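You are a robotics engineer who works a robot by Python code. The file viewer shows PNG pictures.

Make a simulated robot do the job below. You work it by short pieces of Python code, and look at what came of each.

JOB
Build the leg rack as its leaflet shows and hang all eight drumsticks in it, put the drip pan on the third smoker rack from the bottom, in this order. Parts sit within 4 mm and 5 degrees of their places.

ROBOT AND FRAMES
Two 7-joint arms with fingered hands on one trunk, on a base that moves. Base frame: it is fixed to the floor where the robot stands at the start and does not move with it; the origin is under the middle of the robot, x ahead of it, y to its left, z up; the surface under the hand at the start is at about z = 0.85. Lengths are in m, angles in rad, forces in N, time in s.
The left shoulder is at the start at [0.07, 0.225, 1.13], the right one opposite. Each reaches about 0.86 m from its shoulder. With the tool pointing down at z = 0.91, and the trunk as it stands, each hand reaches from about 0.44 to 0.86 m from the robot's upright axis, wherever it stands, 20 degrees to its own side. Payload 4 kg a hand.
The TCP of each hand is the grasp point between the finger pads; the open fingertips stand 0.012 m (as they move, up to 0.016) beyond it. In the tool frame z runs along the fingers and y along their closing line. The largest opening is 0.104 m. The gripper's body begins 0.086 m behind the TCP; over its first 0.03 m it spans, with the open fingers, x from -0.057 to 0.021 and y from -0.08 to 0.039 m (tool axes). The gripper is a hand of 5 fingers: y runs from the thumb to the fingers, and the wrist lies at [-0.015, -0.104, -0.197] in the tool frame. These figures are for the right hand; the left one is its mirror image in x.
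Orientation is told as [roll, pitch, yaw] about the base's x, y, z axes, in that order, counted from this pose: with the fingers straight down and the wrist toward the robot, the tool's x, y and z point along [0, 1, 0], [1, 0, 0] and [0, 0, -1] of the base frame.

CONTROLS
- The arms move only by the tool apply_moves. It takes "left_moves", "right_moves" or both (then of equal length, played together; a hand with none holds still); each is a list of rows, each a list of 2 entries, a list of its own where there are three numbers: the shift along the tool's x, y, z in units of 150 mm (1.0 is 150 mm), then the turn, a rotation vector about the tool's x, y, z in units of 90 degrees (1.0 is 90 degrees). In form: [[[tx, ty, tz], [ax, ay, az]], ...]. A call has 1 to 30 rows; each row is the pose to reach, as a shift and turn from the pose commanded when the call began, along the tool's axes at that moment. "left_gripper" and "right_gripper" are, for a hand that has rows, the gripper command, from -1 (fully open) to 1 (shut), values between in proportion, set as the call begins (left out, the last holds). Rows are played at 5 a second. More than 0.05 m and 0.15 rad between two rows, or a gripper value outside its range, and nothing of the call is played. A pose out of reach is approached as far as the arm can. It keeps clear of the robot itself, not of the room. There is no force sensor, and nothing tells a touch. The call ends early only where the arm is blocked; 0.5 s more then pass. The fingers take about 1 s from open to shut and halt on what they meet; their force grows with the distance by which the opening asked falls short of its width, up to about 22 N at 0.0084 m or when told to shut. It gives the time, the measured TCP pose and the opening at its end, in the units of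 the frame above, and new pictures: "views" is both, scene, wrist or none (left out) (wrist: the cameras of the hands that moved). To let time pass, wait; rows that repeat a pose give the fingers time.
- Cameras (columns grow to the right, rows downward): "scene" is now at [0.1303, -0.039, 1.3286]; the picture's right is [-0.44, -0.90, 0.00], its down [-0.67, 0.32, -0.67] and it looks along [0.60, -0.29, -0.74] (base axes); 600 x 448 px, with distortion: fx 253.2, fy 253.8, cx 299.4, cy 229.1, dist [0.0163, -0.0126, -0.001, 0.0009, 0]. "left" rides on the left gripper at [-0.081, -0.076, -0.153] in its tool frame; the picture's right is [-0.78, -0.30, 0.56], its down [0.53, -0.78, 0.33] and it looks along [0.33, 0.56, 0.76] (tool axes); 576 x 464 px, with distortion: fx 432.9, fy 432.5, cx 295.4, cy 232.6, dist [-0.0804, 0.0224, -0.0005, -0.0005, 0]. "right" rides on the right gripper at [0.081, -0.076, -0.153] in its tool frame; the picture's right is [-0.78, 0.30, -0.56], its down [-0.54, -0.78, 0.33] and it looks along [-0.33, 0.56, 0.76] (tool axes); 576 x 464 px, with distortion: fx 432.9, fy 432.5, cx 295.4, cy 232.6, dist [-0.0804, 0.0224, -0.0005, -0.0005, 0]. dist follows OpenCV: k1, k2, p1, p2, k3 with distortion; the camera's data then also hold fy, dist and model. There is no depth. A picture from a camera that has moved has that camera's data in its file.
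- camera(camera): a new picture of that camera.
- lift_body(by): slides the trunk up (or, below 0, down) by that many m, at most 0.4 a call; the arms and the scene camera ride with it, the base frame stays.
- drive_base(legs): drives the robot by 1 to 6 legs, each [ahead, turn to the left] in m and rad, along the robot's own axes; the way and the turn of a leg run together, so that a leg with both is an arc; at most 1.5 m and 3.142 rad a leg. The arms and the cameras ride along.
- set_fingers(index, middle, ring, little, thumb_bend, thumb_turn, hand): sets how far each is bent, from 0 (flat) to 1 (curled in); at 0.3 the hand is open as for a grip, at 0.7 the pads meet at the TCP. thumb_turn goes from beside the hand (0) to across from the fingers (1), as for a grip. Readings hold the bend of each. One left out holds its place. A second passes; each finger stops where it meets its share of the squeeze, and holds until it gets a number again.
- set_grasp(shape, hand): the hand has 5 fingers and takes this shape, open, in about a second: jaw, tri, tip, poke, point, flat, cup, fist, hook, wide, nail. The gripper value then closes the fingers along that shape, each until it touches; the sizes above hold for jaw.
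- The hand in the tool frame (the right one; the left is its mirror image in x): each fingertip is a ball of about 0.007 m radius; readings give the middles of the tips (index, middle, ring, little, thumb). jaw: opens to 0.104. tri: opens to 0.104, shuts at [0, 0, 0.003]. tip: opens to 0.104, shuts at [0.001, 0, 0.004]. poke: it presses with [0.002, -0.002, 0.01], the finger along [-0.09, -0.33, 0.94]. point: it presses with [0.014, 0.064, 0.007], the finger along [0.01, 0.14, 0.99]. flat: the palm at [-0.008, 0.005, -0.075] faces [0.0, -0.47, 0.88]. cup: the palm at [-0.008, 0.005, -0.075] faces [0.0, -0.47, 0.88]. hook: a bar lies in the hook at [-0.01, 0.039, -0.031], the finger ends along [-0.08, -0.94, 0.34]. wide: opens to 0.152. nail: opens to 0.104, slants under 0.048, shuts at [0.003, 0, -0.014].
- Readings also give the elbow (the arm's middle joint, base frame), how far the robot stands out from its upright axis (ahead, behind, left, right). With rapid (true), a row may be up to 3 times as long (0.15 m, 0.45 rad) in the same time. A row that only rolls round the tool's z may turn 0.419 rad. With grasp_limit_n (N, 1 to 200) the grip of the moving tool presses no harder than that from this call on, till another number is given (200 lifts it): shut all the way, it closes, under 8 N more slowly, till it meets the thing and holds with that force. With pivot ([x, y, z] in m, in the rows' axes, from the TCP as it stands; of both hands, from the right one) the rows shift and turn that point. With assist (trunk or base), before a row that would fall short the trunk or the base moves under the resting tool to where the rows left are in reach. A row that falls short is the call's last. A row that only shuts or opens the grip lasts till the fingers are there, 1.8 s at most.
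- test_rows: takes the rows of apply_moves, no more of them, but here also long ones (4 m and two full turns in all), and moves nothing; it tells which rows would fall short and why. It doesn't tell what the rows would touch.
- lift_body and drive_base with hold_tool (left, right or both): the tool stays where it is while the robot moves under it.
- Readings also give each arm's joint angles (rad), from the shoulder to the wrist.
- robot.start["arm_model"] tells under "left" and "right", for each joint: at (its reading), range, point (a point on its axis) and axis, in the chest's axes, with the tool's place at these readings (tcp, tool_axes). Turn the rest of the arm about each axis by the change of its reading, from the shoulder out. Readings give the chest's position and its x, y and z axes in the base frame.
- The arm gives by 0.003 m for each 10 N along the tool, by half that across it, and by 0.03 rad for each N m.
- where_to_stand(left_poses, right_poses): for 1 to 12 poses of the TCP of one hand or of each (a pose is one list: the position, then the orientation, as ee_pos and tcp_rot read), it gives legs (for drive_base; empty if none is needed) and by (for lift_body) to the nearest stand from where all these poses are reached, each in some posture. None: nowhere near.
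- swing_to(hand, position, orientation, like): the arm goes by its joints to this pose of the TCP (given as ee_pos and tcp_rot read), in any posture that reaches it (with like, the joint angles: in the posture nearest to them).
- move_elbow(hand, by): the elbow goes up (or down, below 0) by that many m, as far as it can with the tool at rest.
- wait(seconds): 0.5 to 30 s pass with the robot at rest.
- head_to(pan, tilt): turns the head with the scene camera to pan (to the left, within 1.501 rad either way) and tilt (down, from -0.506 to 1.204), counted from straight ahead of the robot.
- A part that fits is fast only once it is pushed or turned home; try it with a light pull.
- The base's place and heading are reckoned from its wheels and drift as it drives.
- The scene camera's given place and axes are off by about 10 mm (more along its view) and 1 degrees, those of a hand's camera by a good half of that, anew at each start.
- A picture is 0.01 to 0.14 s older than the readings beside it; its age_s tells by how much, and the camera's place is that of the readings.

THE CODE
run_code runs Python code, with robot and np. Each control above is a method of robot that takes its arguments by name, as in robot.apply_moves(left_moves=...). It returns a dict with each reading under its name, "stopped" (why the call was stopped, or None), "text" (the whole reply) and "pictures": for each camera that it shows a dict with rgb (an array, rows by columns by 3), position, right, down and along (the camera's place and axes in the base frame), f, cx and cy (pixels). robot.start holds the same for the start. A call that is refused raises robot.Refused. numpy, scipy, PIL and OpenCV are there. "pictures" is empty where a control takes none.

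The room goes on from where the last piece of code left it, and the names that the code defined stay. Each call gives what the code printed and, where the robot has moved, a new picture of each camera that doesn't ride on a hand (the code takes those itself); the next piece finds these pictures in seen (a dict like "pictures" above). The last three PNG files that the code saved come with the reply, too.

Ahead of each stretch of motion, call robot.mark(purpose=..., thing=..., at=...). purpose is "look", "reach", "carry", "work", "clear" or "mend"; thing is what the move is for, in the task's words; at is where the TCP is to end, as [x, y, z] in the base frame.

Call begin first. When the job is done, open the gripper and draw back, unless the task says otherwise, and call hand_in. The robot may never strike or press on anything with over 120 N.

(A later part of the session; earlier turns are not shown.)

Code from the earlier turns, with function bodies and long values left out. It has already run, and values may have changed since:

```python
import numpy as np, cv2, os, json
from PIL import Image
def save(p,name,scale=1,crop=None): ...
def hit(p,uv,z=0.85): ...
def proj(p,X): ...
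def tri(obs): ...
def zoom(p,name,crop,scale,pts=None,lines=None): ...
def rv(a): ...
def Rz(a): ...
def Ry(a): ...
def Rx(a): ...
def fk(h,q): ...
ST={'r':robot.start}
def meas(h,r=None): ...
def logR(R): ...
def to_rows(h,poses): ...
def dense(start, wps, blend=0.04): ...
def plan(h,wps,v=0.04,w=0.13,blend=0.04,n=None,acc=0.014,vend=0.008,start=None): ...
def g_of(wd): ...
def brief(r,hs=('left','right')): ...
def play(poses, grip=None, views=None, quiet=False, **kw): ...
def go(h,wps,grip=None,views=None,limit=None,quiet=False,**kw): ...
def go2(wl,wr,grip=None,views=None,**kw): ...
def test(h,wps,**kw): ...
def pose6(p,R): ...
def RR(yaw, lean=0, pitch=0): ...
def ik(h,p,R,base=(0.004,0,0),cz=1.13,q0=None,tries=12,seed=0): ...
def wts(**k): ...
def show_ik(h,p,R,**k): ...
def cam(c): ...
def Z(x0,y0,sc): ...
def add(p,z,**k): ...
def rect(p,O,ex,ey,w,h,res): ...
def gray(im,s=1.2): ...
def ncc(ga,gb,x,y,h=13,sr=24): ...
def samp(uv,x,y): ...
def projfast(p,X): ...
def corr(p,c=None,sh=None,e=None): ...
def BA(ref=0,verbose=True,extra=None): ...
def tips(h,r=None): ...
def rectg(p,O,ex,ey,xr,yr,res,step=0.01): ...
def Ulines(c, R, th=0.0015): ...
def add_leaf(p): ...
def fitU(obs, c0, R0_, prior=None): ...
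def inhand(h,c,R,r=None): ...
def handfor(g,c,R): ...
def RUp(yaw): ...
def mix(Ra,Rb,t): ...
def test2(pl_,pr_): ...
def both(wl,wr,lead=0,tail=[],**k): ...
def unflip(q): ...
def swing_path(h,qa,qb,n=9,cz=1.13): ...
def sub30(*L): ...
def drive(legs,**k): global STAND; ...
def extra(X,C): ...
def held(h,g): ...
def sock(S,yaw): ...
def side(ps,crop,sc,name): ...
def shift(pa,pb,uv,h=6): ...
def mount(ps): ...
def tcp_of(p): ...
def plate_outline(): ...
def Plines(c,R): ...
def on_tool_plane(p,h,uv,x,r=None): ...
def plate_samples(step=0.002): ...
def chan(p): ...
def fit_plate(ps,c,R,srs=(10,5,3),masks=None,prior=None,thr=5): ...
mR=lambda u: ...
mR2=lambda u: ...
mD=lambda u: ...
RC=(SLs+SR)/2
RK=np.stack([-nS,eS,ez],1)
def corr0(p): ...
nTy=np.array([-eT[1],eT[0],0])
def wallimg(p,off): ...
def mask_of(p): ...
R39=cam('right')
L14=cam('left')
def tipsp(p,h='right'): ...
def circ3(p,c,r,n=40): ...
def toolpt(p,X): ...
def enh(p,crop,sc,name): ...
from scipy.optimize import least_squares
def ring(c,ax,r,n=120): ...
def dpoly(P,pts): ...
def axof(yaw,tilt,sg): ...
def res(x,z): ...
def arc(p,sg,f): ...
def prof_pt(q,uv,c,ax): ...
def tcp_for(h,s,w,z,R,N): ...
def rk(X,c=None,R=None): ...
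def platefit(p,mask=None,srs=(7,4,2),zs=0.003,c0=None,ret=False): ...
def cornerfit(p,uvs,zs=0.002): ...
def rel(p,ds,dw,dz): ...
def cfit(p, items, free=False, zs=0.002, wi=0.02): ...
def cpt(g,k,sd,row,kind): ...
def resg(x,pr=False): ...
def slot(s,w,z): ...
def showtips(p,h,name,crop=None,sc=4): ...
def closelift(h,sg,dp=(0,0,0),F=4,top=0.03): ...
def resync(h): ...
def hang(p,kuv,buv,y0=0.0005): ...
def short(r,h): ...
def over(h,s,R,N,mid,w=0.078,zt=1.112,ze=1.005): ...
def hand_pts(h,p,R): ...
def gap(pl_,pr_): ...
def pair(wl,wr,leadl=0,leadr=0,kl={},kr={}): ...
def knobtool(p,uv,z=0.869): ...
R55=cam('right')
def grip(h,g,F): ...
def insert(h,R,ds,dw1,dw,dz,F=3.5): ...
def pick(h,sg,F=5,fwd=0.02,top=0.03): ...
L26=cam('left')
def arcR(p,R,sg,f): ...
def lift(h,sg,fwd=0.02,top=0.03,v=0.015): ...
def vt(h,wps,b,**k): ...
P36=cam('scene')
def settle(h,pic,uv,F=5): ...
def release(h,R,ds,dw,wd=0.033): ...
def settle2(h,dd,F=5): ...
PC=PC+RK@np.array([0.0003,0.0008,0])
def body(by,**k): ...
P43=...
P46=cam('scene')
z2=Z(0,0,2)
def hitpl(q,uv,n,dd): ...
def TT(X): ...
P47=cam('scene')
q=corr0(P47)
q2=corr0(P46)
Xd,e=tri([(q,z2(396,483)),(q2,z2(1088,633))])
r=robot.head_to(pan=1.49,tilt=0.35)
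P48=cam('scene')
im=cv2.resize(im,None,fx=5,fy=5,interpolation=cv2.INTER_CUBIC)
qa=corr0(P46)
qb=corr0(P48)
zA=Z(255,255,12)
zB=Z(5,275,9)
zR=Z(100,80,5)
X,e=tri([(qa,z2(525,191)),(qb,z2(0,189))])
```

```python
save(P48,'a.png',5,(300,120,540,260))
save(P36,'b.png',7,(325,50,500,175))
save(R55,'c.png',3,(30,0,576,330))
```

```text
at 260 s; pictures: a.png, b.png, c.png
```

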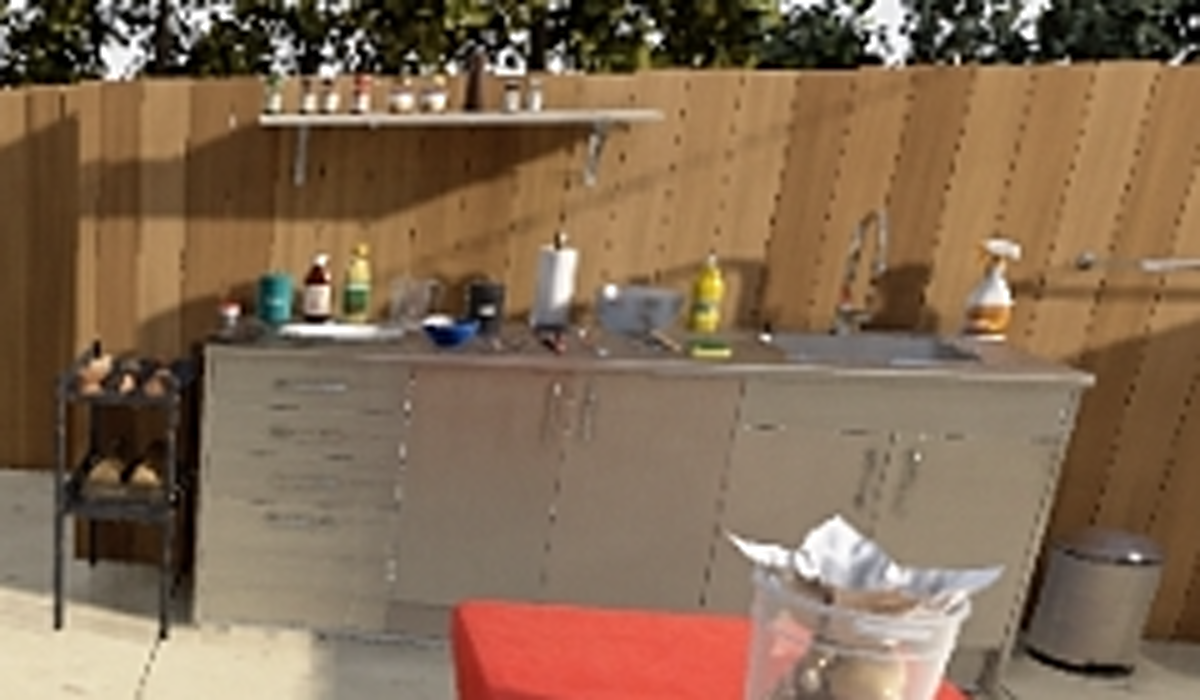

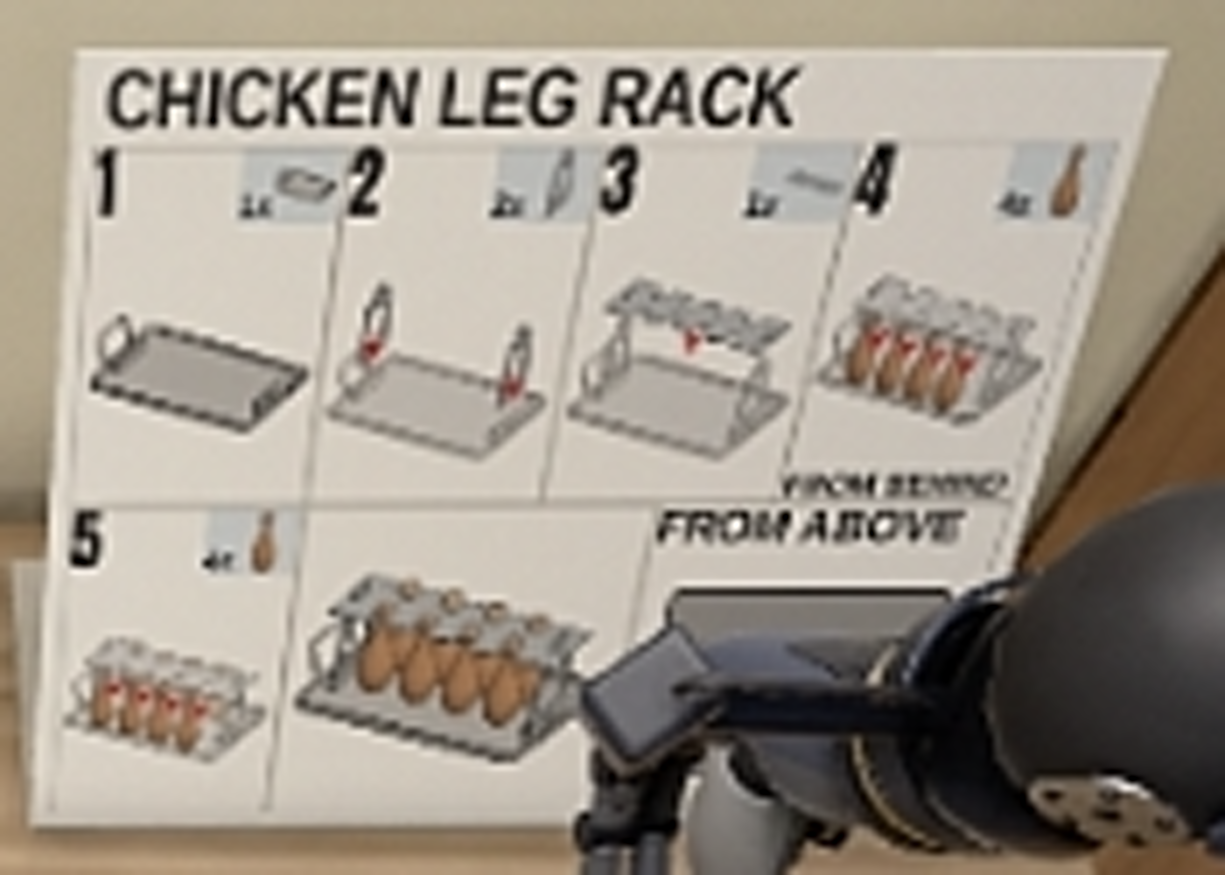

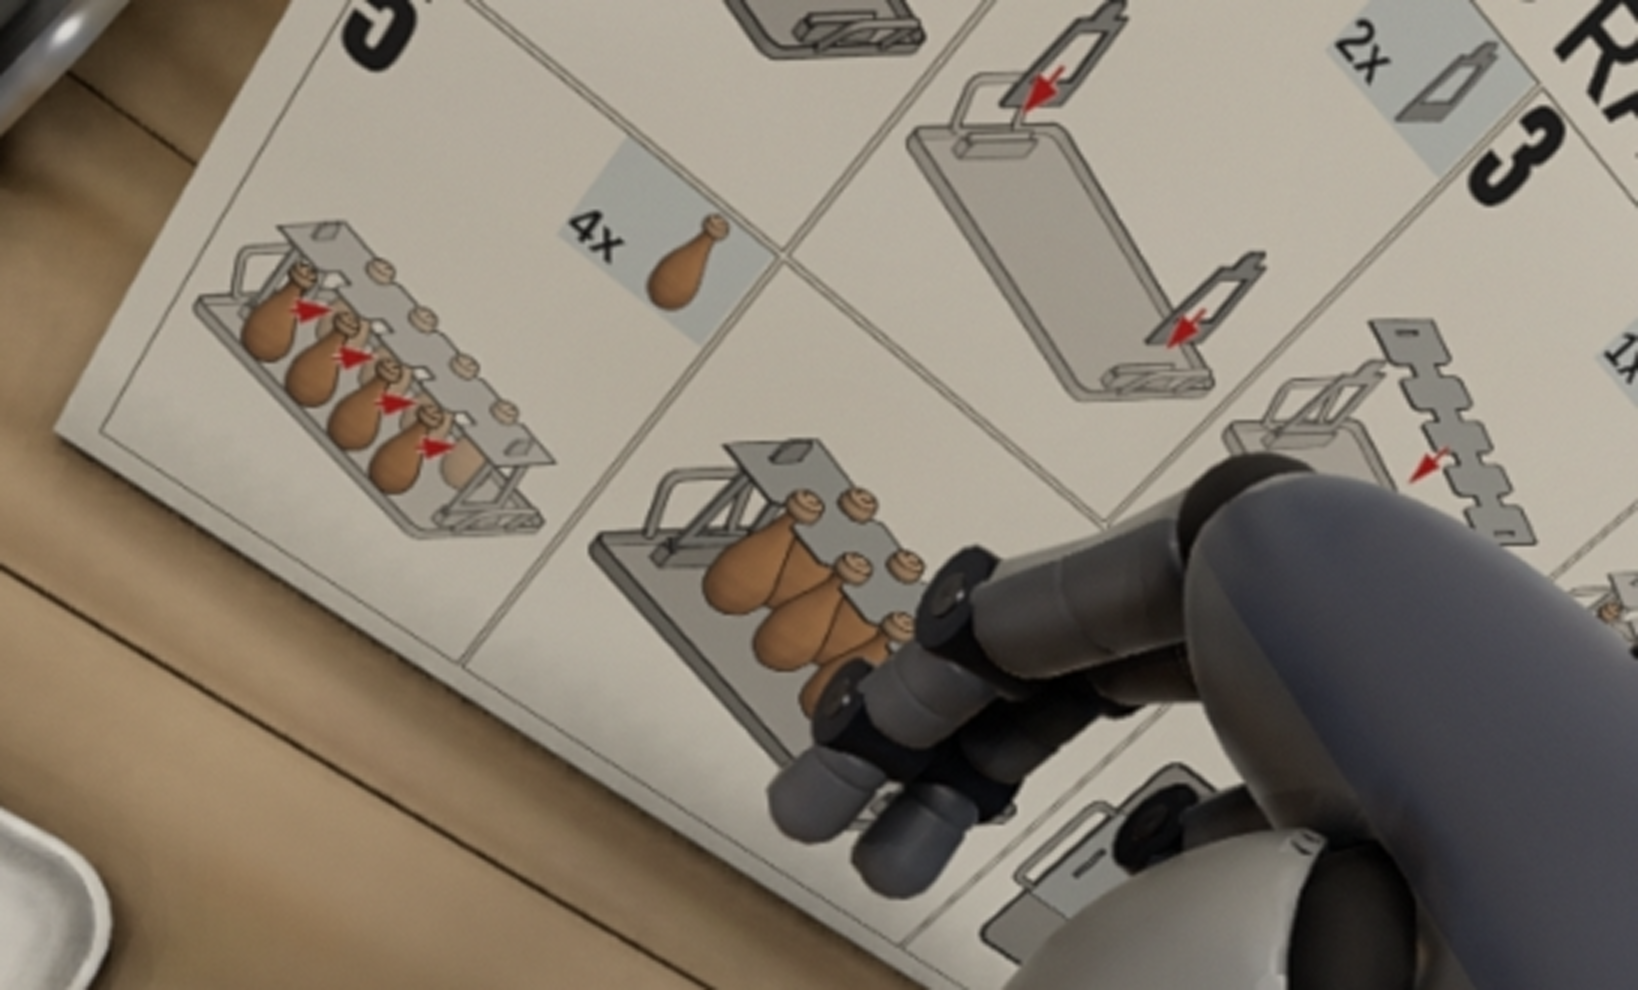

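```python
zoom(corr0(L14),'a.png',(380,150,576,350),5)
zoom(corr0(R39),'b.png',(200,0,360,180),6)
zoom(corr0(L26),'c.png',(260,0,400,160),7)
```

```text
at 260 s; pictures: a.png, b.png, c.png
```

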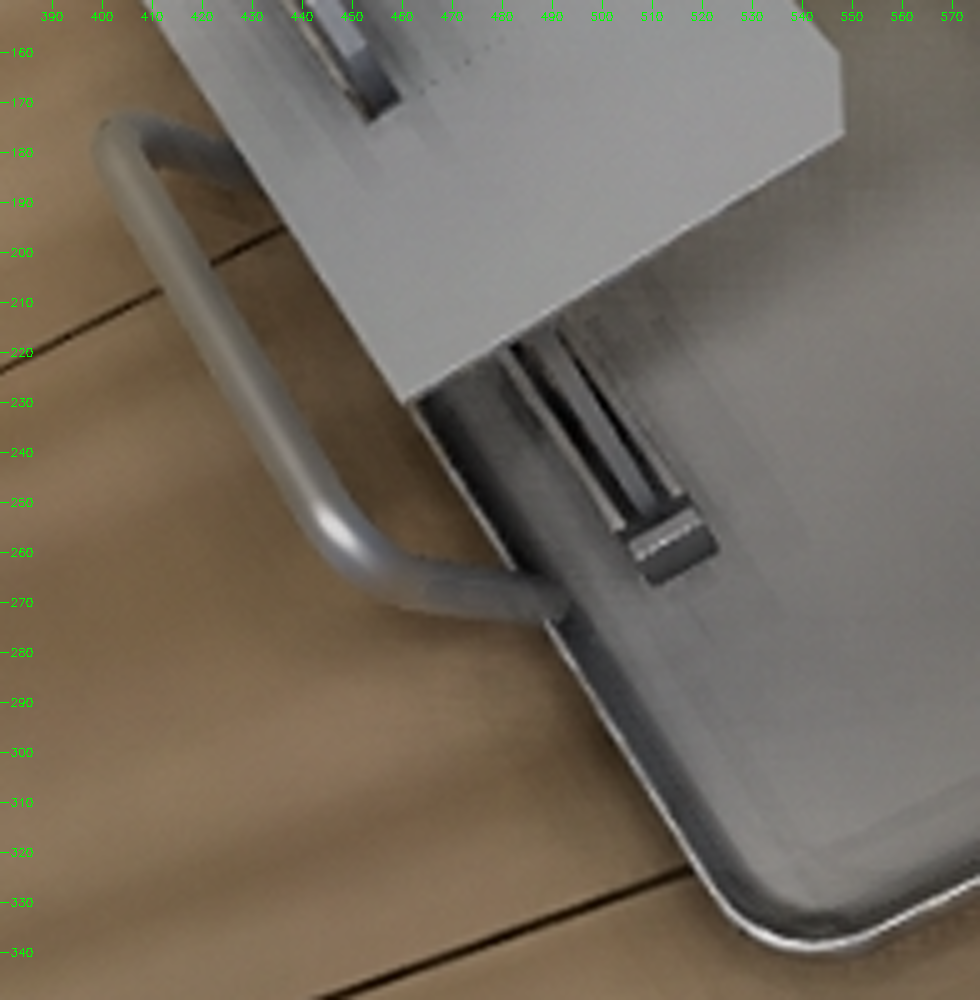

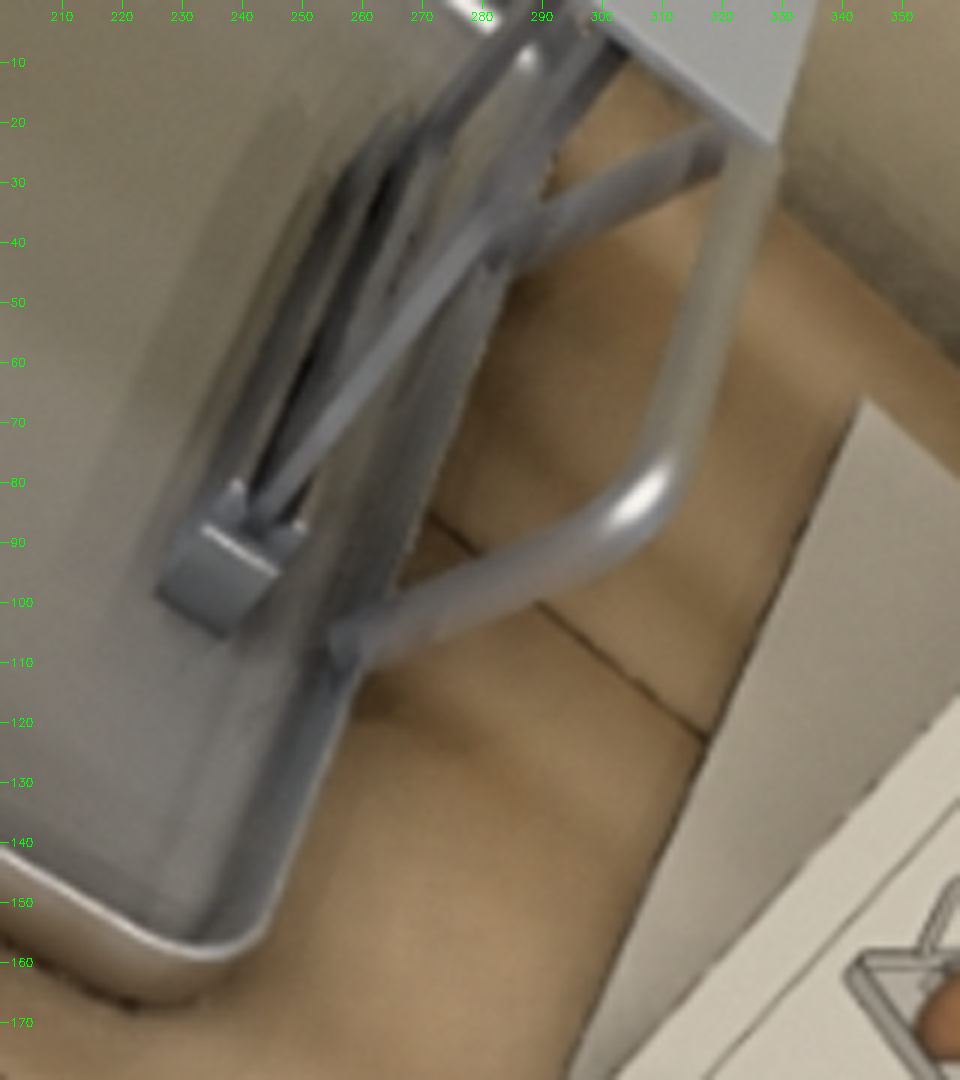

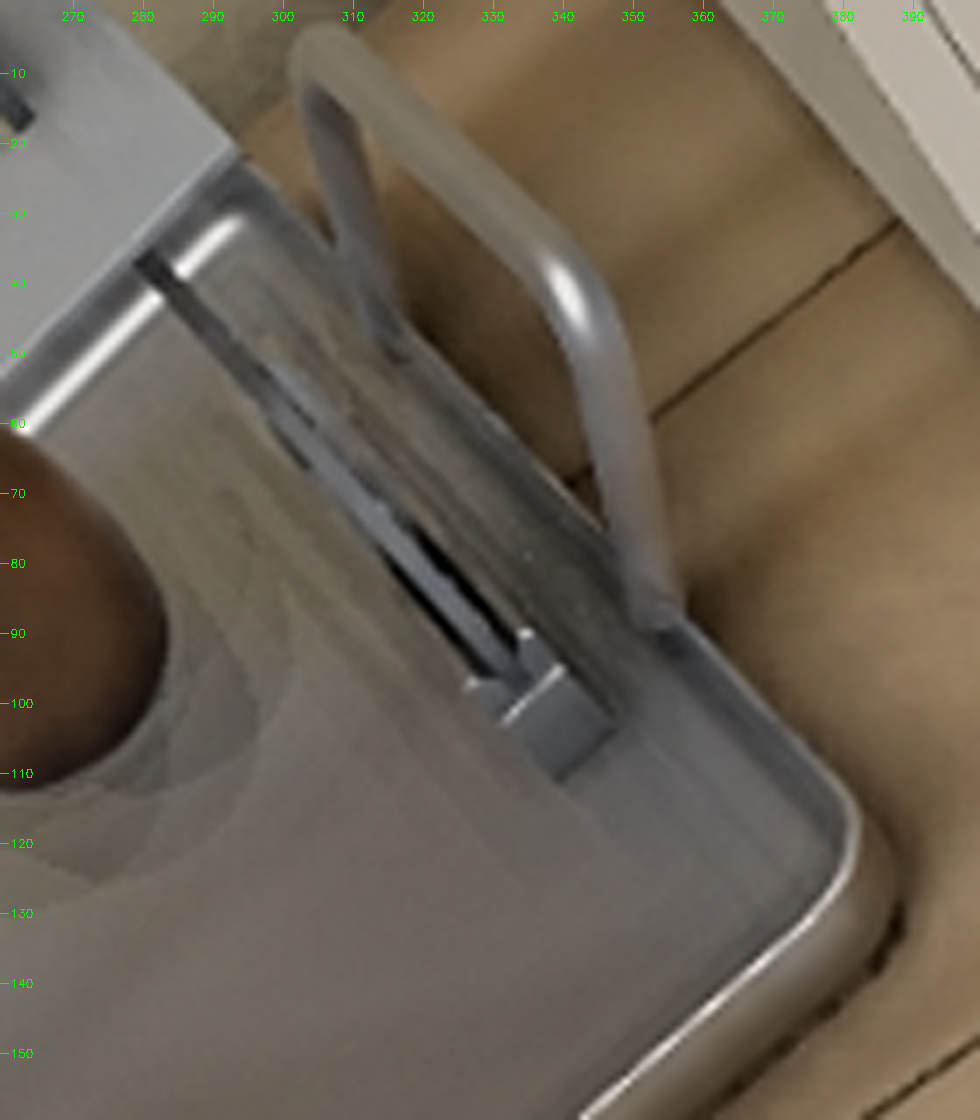

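```python
PC1=np.array([RC[0],RC[1],0.9645])+RK@np.array([-0.0005,-0.0006,-0.0013])
za=Z(380,150,5); zb=Z(200,0,6); zc=Z(260,0,7)
HO=[(corr0(L14),-1,[za(*p) for p in [(135,185),(220,340),(300,485)]],[za(*p) for p in [(430,586),(550,600)]],[za(*p) for p in [(190,150),(240,168)]],za(555,600)),
    (corr0(R39),1,[zb(*p) for p in [(745,190),(710,320),(675,440)]],[zb(*p) for p in [(570,552),(450,603),(355,642)]],[zb(*p) for p in [(680,167),(580,215),(495,255)]],zb(345,645)),
    (corr0(L26),1,[zc(*p) for p in [(380,95),(460,175),(530,245)]],[zc(*p) for p in [(613,410),(635,510),(655,610)]],[zc(*p) for p in [(328,140),(360,250),(388,345)]],zc(656,615))]
def hpts(x,sg,c=None,R=None):
    c=PC1 if c is None else c; R=RK if R is None else R
    s0,w0,z0,s1,w1,z1,dw=x[:7]
    return c+np.array([[sg*s0,-w0+dw,z0],[sg*s1,-w1+dw,z1],[sg*s1,w1+dw,z1],[sg*s0,w0+dw,z0]])@R.T
def resh(x):
    o=[]
    for q,sg,bar,nl,fl,ft in HO:
        P=hpts(x,sg); seg=lambda a,b:proj(q,np.linspace(a-(b-a)*0.2,b+(b-a)*0.2,12))
        o+=list(dpoly(seg(P[1],P[2]),np.array(bar)))+list(dpoly(seg(P[0],P[1]),np.array(nl)))+list(dpoly(seg(P[3],P[2]),np.array(fl)))+list(proj(q,P[:1])[0]-ft)
    return np.array(o)
s_=least_squares(resh,[0.17,0.045,-0.095,0.185,0.045,-0.05,0],x_scale=0.002); HX=s_.x; print(np.round(HX*1000,1),np.sqrt(np.mean(s_.fun**2)))
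print('bar z',PC1[2]+HX[5],'dia',[round(w/sc/433*np.linalg.norm(hpts(HX,sg)[1]-q['position']),4) for (q,sg,*_),w,sc in zip(HO,(56,58,62),(5,6,7))])
for nm,X in (('leaf bottom left',[0.742,-0.235,0.854]),('leaf top left',[0.887,-0.265,1.11])): print(nm,rk(np.array(X),PC1))
q=corr0(P43); 
for nm,uv,z in (('tray far left',(264,214),0.868),('tray far right',(360,214),0.868),('table left far',(153,149),0.851),('table left near',(80,331),0.851),('leaf',(333,194),0.853)): X=hit(q,uv,z); print(nm,TT(X),rk(X,PC))
print(TT(PC))
```

```text
[ 167.8   45.5 -104.   185.9   45.8  -56.3    4.2] 1.4205842090102452
bar z 0.9068600267693657 dia [np.float64(0.0083), np.float64(0.0076), np.float64(0.0084)]
leaf bottom left [ 218.8  -96.5 -109.2]
leaf top left [235.   50.7 146.8]
tray far left [0.684 0.151 0.868] [ -12.9 -162.7  -95.2]
tray far right [ 0.682 -0.146  0.868] [ 281.8 -201.1  -95.2]
table left far [0.993 0.593 0.851] [-413.6  198.3 -112.2]
table left near [0.348 0.587 0.851] [-486.5 -442.5 -112.2]
leaf [ 0.773 -0.071  0.853] [ 218.3 -101.6 -110.2]
[0.847 0.158 0.963]
at 260 s; pictures: none, as the robot has not moved
```

```python
def hookR(h,yaw,pitch=-45,back=0):
    sg=1 if h=='right' else -1
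    return RR(yaw-sg*90,-sg*back,pitch)
def hookT(h,bar,R,off=(0,0,0)):
    sg=1 if h=='right' else -1
    return bar-R@(np.array([-0.01*sg,0.039,-0.031])+np.array(off))
for x,z,cz in ((0.66,0.908,1.13),(0.66,0.908,1.25),(0.55,0.96,1.13),(0.55,1.34,1.44)):
    for pitch,back in ((-45,0),(-60,0),(-45,15)):
        R=hookR('right',0,pitch,back); T=hookT('right',np.array([x,-0.186,z]),R)
        ss=ik('right',T,R,base=(0,0,0),cz=cz,tries=14); ss.sort(key=lambda s:s[1][2])
        print(x,z,cz,pitch,back,len(ss),[ (np.round(q,2).tolist(),np.round(e,2).tolist()) for q,e in (ss[:1]+ss[-1:])])
```

```text
0.66 0.908 1.13 -45 0 10 [([1.23, 0.29, -0.76, 0.96, -2.15, 1.85, -1.12], [0.38, -0.31, 1.04]), ([1.94, -0.32, 2.53, 0.96, 0.89, 1.23, -1.91], [0.37, -0.13, 1.23])]
0.66 0.908 1.13 -60 0 11 [([1.15, 0.31, -0.52, 0.96, -2.09, 1.83, -1.21], [0.37, -0.32, 1.02]), ([1.92, -0.22, 2.54, 0.96, 1.09, 1.33, -2.07], [0.38, -0.17, 1.23])]
0.66 0.908 1.13 -45 15 8 [([0.96, -0.31, 0.36, 1.33, 2.79, 1.93, -1.79], [0.34, -0.13, 0.96]), ([2.06, 0.35, -2.53, 1.33, -0.84, 0.74, -1.05], [0.35, -0.33, 1.26])]
0.66 0.908 1.25 -45 0 9 [([1.0, 0.17, -0.49, 0.86, -2.5, 1.72, -1.3], [0.35, -0.27, 1.09]), ([1.7, 0.21, -2.52, 0.86, -0.62, 0.98, -1.3], [0.39, -0.28, 1.28])]
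0.66 0.908 1.25 -60 0 10 [([0.97, 0.21, -0.35, 0.83, -2.33, 1.68, -1.4], [0.35, -0.29, 1.08]), ([1.67, -0.18, 2.53, 0.83, 1.16, 1.19, -2.11], [0.4, -0.18, 1.27])]
0.66 0.908 1.25 -45 15 7 [([0.75, 0.12, -0.26, 1.23, -2.78, 1.66, -1.36], [0.31, -0.26, 1.02]), ([1.79, 0.34, -2.5, 1.23, -1.01, 0.6, -0.99], [0.38, -0.32, 1.3])]
0.55 0.96 1.13 -45 0 7 [([1.19, 0.56, -0.83, 1.58, -1.83, 1.97, -0.72], [0.34, -0.39, 1.03]), ([2.27, 0.45, -2.51, 1.58, -0.74, 1.01, -0.99], [0.31, -0.36, 1.31])]
0.55 0.96 1.13 -60 0 9 [([1.03, 0.57, -0.58, 1.59, -1.77, 1.92, -0.8], [0.32, -0.39, 1.0]), ([-0.91, 2.54, 0.64, 1.59, -0.57, 0.94, -1.2], [0.3, -0.4, 1.29])]
0.55 0.96 1.13 -45 15 7 [([0.98, 0.54, -0.62, 1.83, -2.12, 1.97, -0.76], [0.32, -0.38, 0.98]), ([2.35, 0.54, -2.53, 1.83, -1.09, 0.74, -0.71], [0.29, -0.38, 1.32])]
0.55 1.34 1.44 -45 0 7 [([1.42, 0.59, -0.96, 1.53, -1.64, 1.98, -0.67], [0.35, -0.39, 1.41]), ([2.37, 0.45, -2.48, 1.53, -0.67, 1.16, -1.02], [0.29, -0.36, 1.65])]
0.55 1.34 1.44 -60 0 9 [([1.22, 0.58, -0.63, 1.54, -1.64, 1.98, -0.73], [0.34, -0.4, 1.36]), ([2.37, 0.58, -2.51, 1.54, -0.48, 1.08, -1.2], [0.28, -0.4, 1.63])]
0.55 1.34 1.44 -45 15 9 [([1.23, 0.59, -0.74, 1.78, -1.91, 1.97, -0.67], [0.34, -0.4, 1.36]), ([2.46, 0.56, -2.47, 1.78, -0.97, 0.91, -0.8], [0.26, -0.39, 1.65])]
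at 260 s; pictures: none, as the robot has not moved
```

```python
robot.mark(purpose='reach',thing='drip pan',at=[0.88,0.16,0.91])
r=drive([[-1.331,0.0]])
P49=cam('scene'); save(P49,'a.png',2)
b=np.array(r['robot x, y, heading']); print(TT(np.array([b[0],b[1],0])),np.degrees(b[2])+12.45)
```

```text
t 267.0 stopped None chest [-0.0005, 0.1438, 1.3332] base [-0.0002, 0.145, 1.658]
  left [-0.29    0.636   1.0819] err mm [0.9 0.5 1.7] deg [-0.2  0.2 -0.3] w 0.0331 q [1.187, 1.108, -1.304, 2.128, 0.827, -1.26, 1.084] elbow [-0.5268, 0.3248, 1.278]
  right [0.1755 0.6073 1.0597] err mm [ 1.7 -2.6 -0.3] deg [-0.1 -0.1 -0.3] w 0.0305 q [0.766, 1.077, -0.963, 2.342, 0.677, -1.384, 1.04] elbow [0.4906, 0.3814, 1.2187]
[]
[-0.031  0.142  0.   ] 107.44640243269049
at 267 s; pictures: scene, a.png
```

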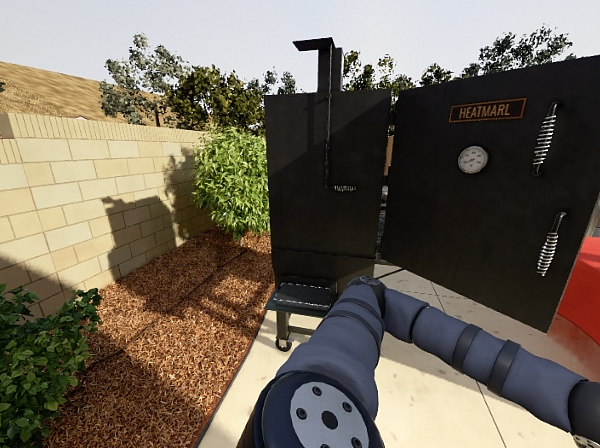

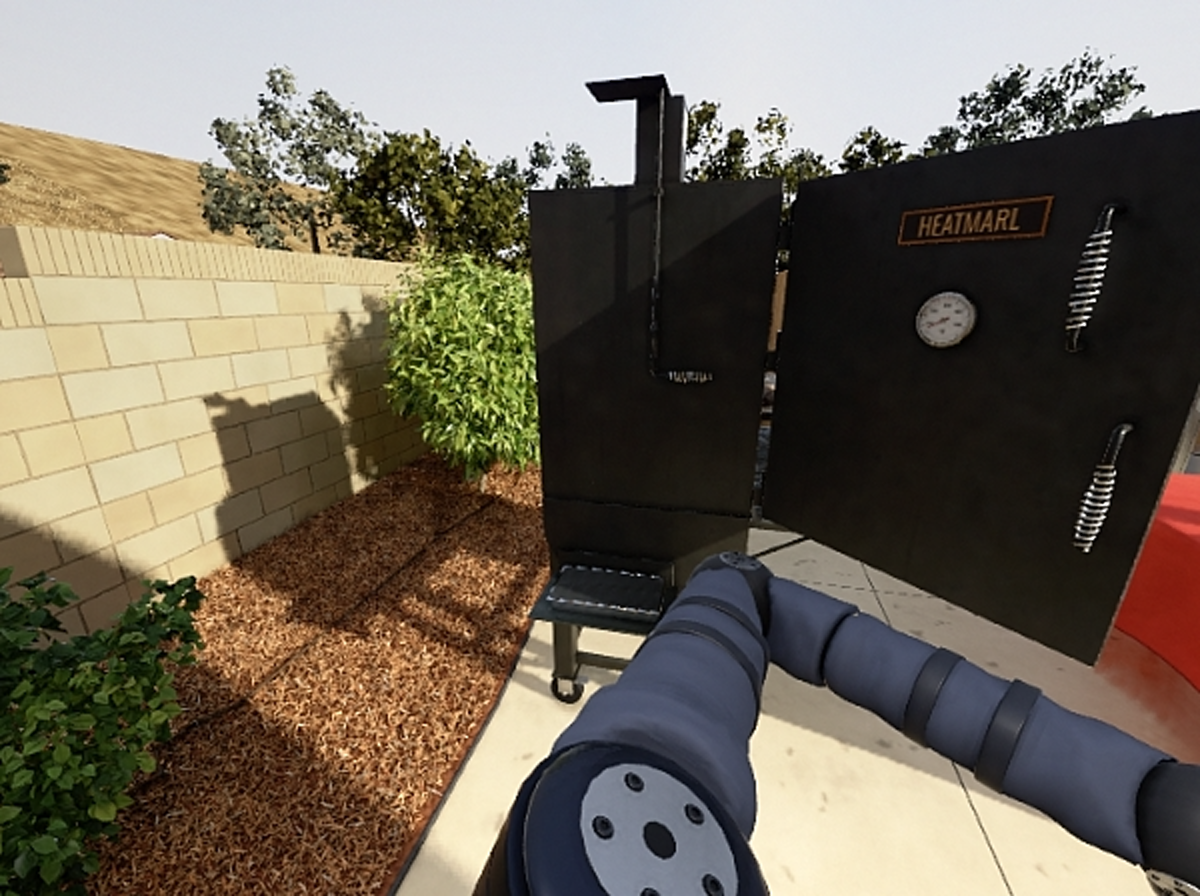

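```python
ims=[cam('scene')['rgb'].astype(float) for i in range(8)]
im=np.mean(ims,0)[262:328,255:350]; im=cv2.resize(im,None,fx=12,fy=12,interpolation=cv2.INTER_CUBIC)
Image.fromarray((np.clip(im/160,0,1)**0.6*255).astype(np.uint8)).save('a.png')
im=P48['rgb'][283:340,12:120].astype(float); im=cv2.resize(im,None,fx=11,fy=11,interpolation=cv2.INTER_LANCZOS4)
Image.fromarray((np.clip(im/200,0,1)**0.6*255).astype(np.uint8)).save('b.png')
```

```text
at 267 s; pictures: a.png, b.png
```

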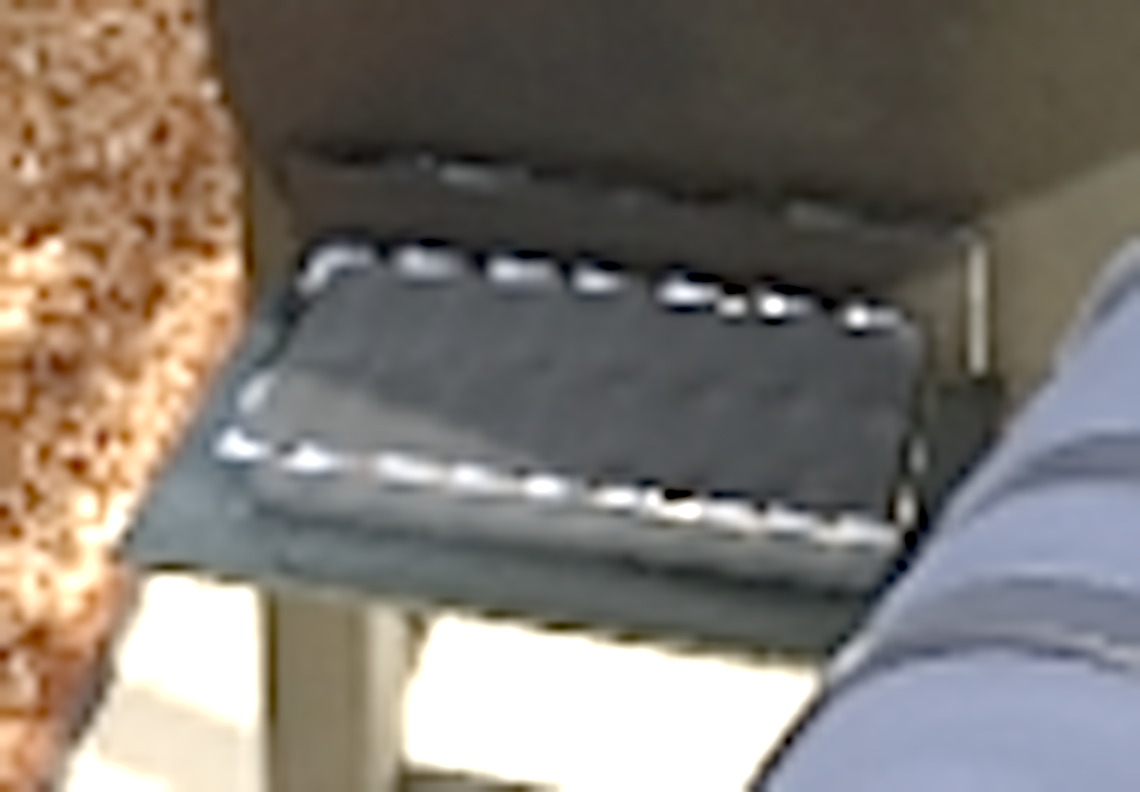

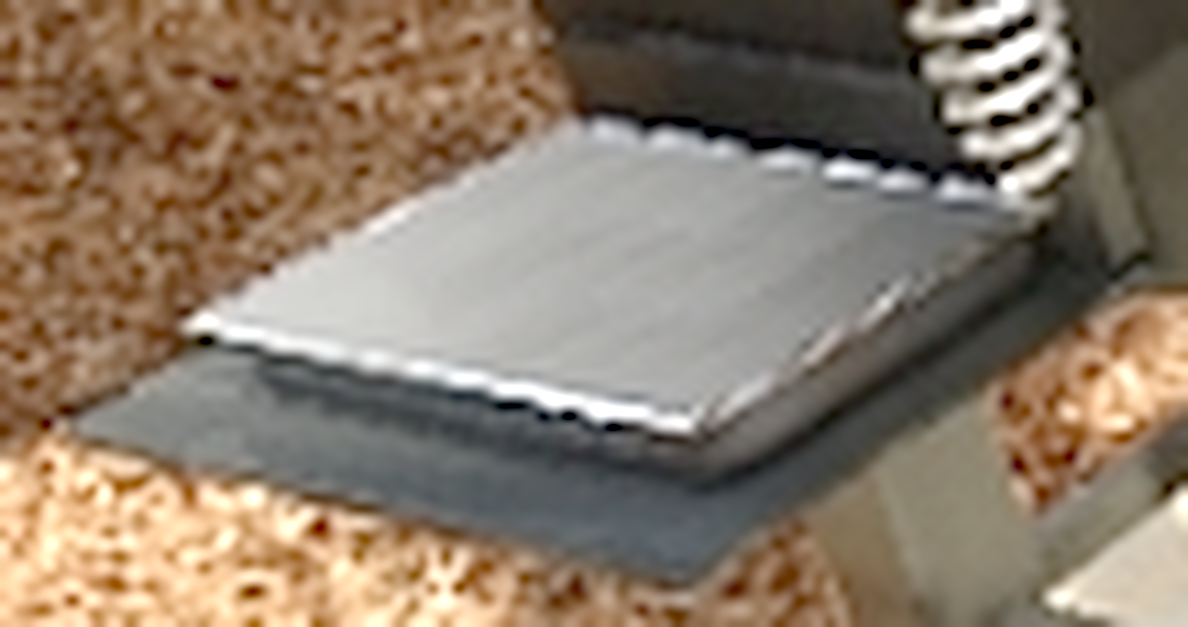

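```python
r=drive([[0.0,-1.752]])
r=robot.head_to(pan=0.0,tilt=0.9); ST['r']=r; P50=cam('scene'); brief(r)
zoom(corr0(P50),'a.png',(150,100,450,300),4,lines=Plines(PC,RK)+[hpts(HX,s,PC) for s in (-1,1)])
```

```text
t 271.7 stopped None chest [0.0005, 0.1453, 1.335] base [-0.0003, 0.1451, -0.059]
  left [0.5272 0.3616 1.0815] err mm [-0.1  0.4  1.3] deg [ 0.1  0.2 -0.2] w 0.0331 q [1.185, 1.108, -1.302, 2.126, 0.827, -1.26, 1.082] elbow [0.2548, 0.6443, 1.2773]
  right [ 0.4332 -0.0958  1.0589] err mm [-1.1 -1.  -1.1] deg [-0.1  0.1 -0.2] w 0.0305 q [0.764, 1.079, -0.963, 2.342, 0.675, -1.384, 1.04] elbow [0.1645, -0.3743, 1.2161]
[]
t 273.7 stopped None chest [0.0006, 0.1449, 1.335] base [-0.0003, 0.1451, -0.059]
  left [0.5271 0.3617 1.0816] err mm [-0.2  0.5  1.4] deg [ 0.1  0.2 -0.2] w 0.0331 q [1.185, 1.108, -1.302, 2.126, 0.827, -1.26, 1.082] elbow [0.2528, 0.6421, 1.278]
  right [ 0.4335 -0.0957  1.0589] err mm [-0.8 -0.9 -1.1] deg [-0.1  0.2 -0.1] w 0.0305 q [0.764, 1.079, -0.963, 2.342, 0.675, -1.384, 1.04] elbow [0.1645, -0.3743, 1.2161]
at 274 s; pictures: scene, a.png
```

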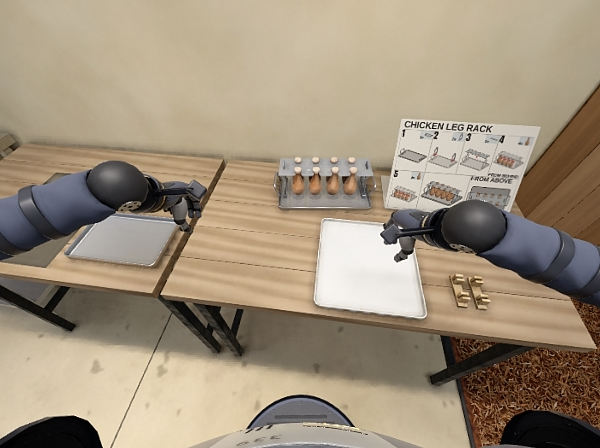

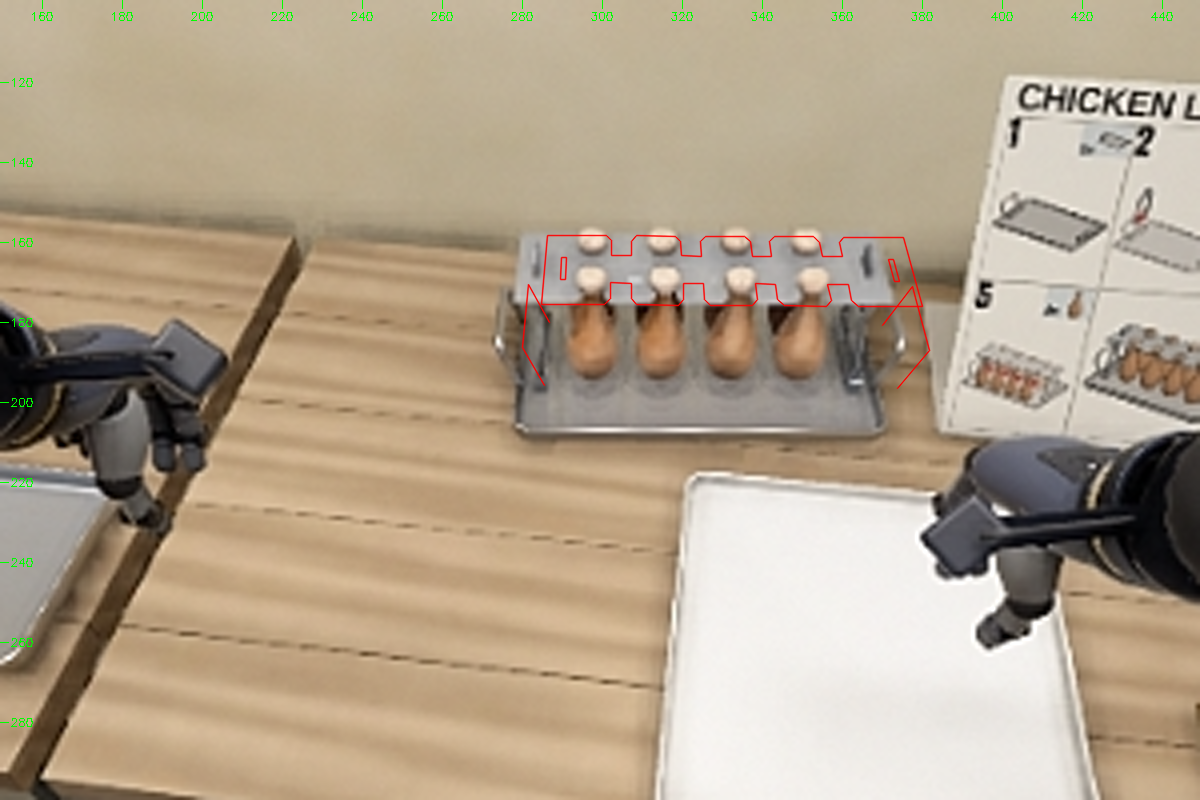

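```python
z4=Z(150,100,4); q=corr0(P50)
KN=[(-0.0976,0.028),(-0.0335,0.0285),(0.0335,0.028),(0.0973,0.028),(-0.0977,-0.028),(-0.0335,-0.0277),(0.033,-0.0277),(0.097,-0.028)]
def rackfit(q,pts,uvs,c0,R0,zs=0.002):
    pts=np.array(pts); uvs=np.array(uvs)
    def res(x): return np.r_[((proj(q,c0+x[:3]+pts@(Rz(x[3])@R0).T)-uvs)/0.4).ravel(),x[2]/zs]
    s_=least_squares(res,np.zeros(4),x_scale=0.003); print('shift',np.round(s_.x[:3]*1000,1),'yaw',np.round(np.degrees(s_.x[3]),2),'rms',np.round(0.4*np.sqrt(np.mean(s_.fun[:-1]**2)),2))
    return c0+s_.x[:3],Rz(s_.x[3])@R0
pts=[(s,w,0.007) for s,w in KN]+[(-0.165,0.05,0),(0.165,0.05,0),(-0.165,-0.05,0),(0.165,-0.05,0)]
uvs=[z4(*p) for p in [(593,239),(663,239),(736,239),(806,240),(591,279),(665,279),(740,280),(814,280),(521,232),(878,235),(512,302),(893,303)]]
PC,RK=rackfit(q,pts,uvs,PC,RK); eS=RK[:,1].copy(); nS=-RK[:,0]; YAW=np.degrees(np.arctan2(eS[1],eS[0])); print(PC,YAW)
b=np.array(ST['r']['robot x, y, heading']); print('robot in rack',rk(np.array([b[0],b[1],PC[2]])),np.degrees(b[2]))
E1=hit(q,(161,295),0.851); E2=hit(q,(598,349),0.851); print(E1,E2); t_=(E1-E2)/np.linalg.norm(E1-E2); n_=np.array([t_[1],-t_[0],0]); print('edge yaw',np.degrees(np.arctan2(n_[1],n_[0])),'dist',(E1-[b[0],b[1],0])@n_)
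print('leaflet',rk(hit(q,z4(940,433),0.853)),'legs',rk(hit(q,(240,355),0)),rk(hit(q,(218,352),0)))
```

```text
shift [ 4.9 24.   1.3] yaw 0.04 rms 0.24
[ 0.8661 -0.0043  0.9645] -5.365166045799089
robot in rack [ -67.8 -876.6    0. ] -3.3804509912718568
[0.4632 0.5137 0.851 ] [ 0.2317 -0.6083  0.851 ]
edge yaw -11.659165051312554 dist 0.3794684880632697
leaflet [ 223.9  -96.9 -111.5] legs [-418.4 -408.8 -964.5] [-543.9 -395.7 -964.5]
at 274 s; pictures: none, as the robot has not moved
```

```python
r=drive([[0.195,-0.035]])
for h in ('left','right'):
    r=robot.set_grasp(shape='hook',hand=h); ST['r']=r; print(r[h+'_fingertips'],r[h+'_bend'],r[h+'_gripper_width'])
brief(r)
P51=cam('scene'); L47=cam('left'); R78=cam('right')
save(R78,'a.png',2); save(P51,'b.png',2)
```

```text
t 275.9 stopped None chest [0.1859, 0.1292, 1.3333] base [0.1865, 0.129, -0.096]
  left [0.7219 0.3272 1.0817] err mm [0.1 1.7 1.5] deg [ 0.1  0.2 -0.1] w 0.0331 q [1.185, 1.108, -1.302, 2.126, 0.827, -1.26, 1.082] elbow [0.4602, 0.6167, 1.2747]
  right [ 0.6118 -0.1265  1.0599] err mm [-0.1  0.3 -0.1] deg [-0.1  0.2 -0. ] w 0.0305 q [0.764, 1.079, -0.963, 2.342, 0.675, -1.384, 1.04] elbow [0.3336, -0.3937, 1.2166]
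[]
[[-0.0074, 0.0342, -0.0174], [0.0115, 0.0388, -0.0094], [0.0277, 0.0342, -0.0142], [0.0469, 0.0263, -0.028], [-0.0477, 0.05, -0.0431]] [0.58, 0.5, 0.54, 0.62, 0.76, 0.16] 0.0398
[[0.0086, 0.0327, -0.0159], [-0.0118, 0.0389, -0.0092], [-0.028, 0.0337, -0.0138], [-0.0467, 0.026, -0.028], [0.0473, 0.0507, -0.0425]] [0.59, 0.5, 0.54, 0.61, 0.76, 0.18] 0.04
t 279.1 stopped None chest [0.187, 0.1295, 1.3331] base [0.1864, 0.129, -0.096]
  left [0.7239 0.328  1.082 ] err mm [2.1 2.5 1.8] deg [ 0.1  0.2 -0.1] w 0.0398 q [1.185, 1.108, -1.302, 2.126, 0.827, -1.26, 1.082] elbow [0.4602, 0.6167, 1.2747]
  right [ 0.6127 -0.1262  1.0593] err mm [ 0.8  0.6 -0.7] deg [-0.1  0.2 -0. ] w 0.04 q [0.764, 1.079, -0.963, 2.342, 0.675, -1.384, 1.04] elbow [0.3336, -0.3937, 1.2166]
at 279 s; pictures: scene, a.png, b.png
```

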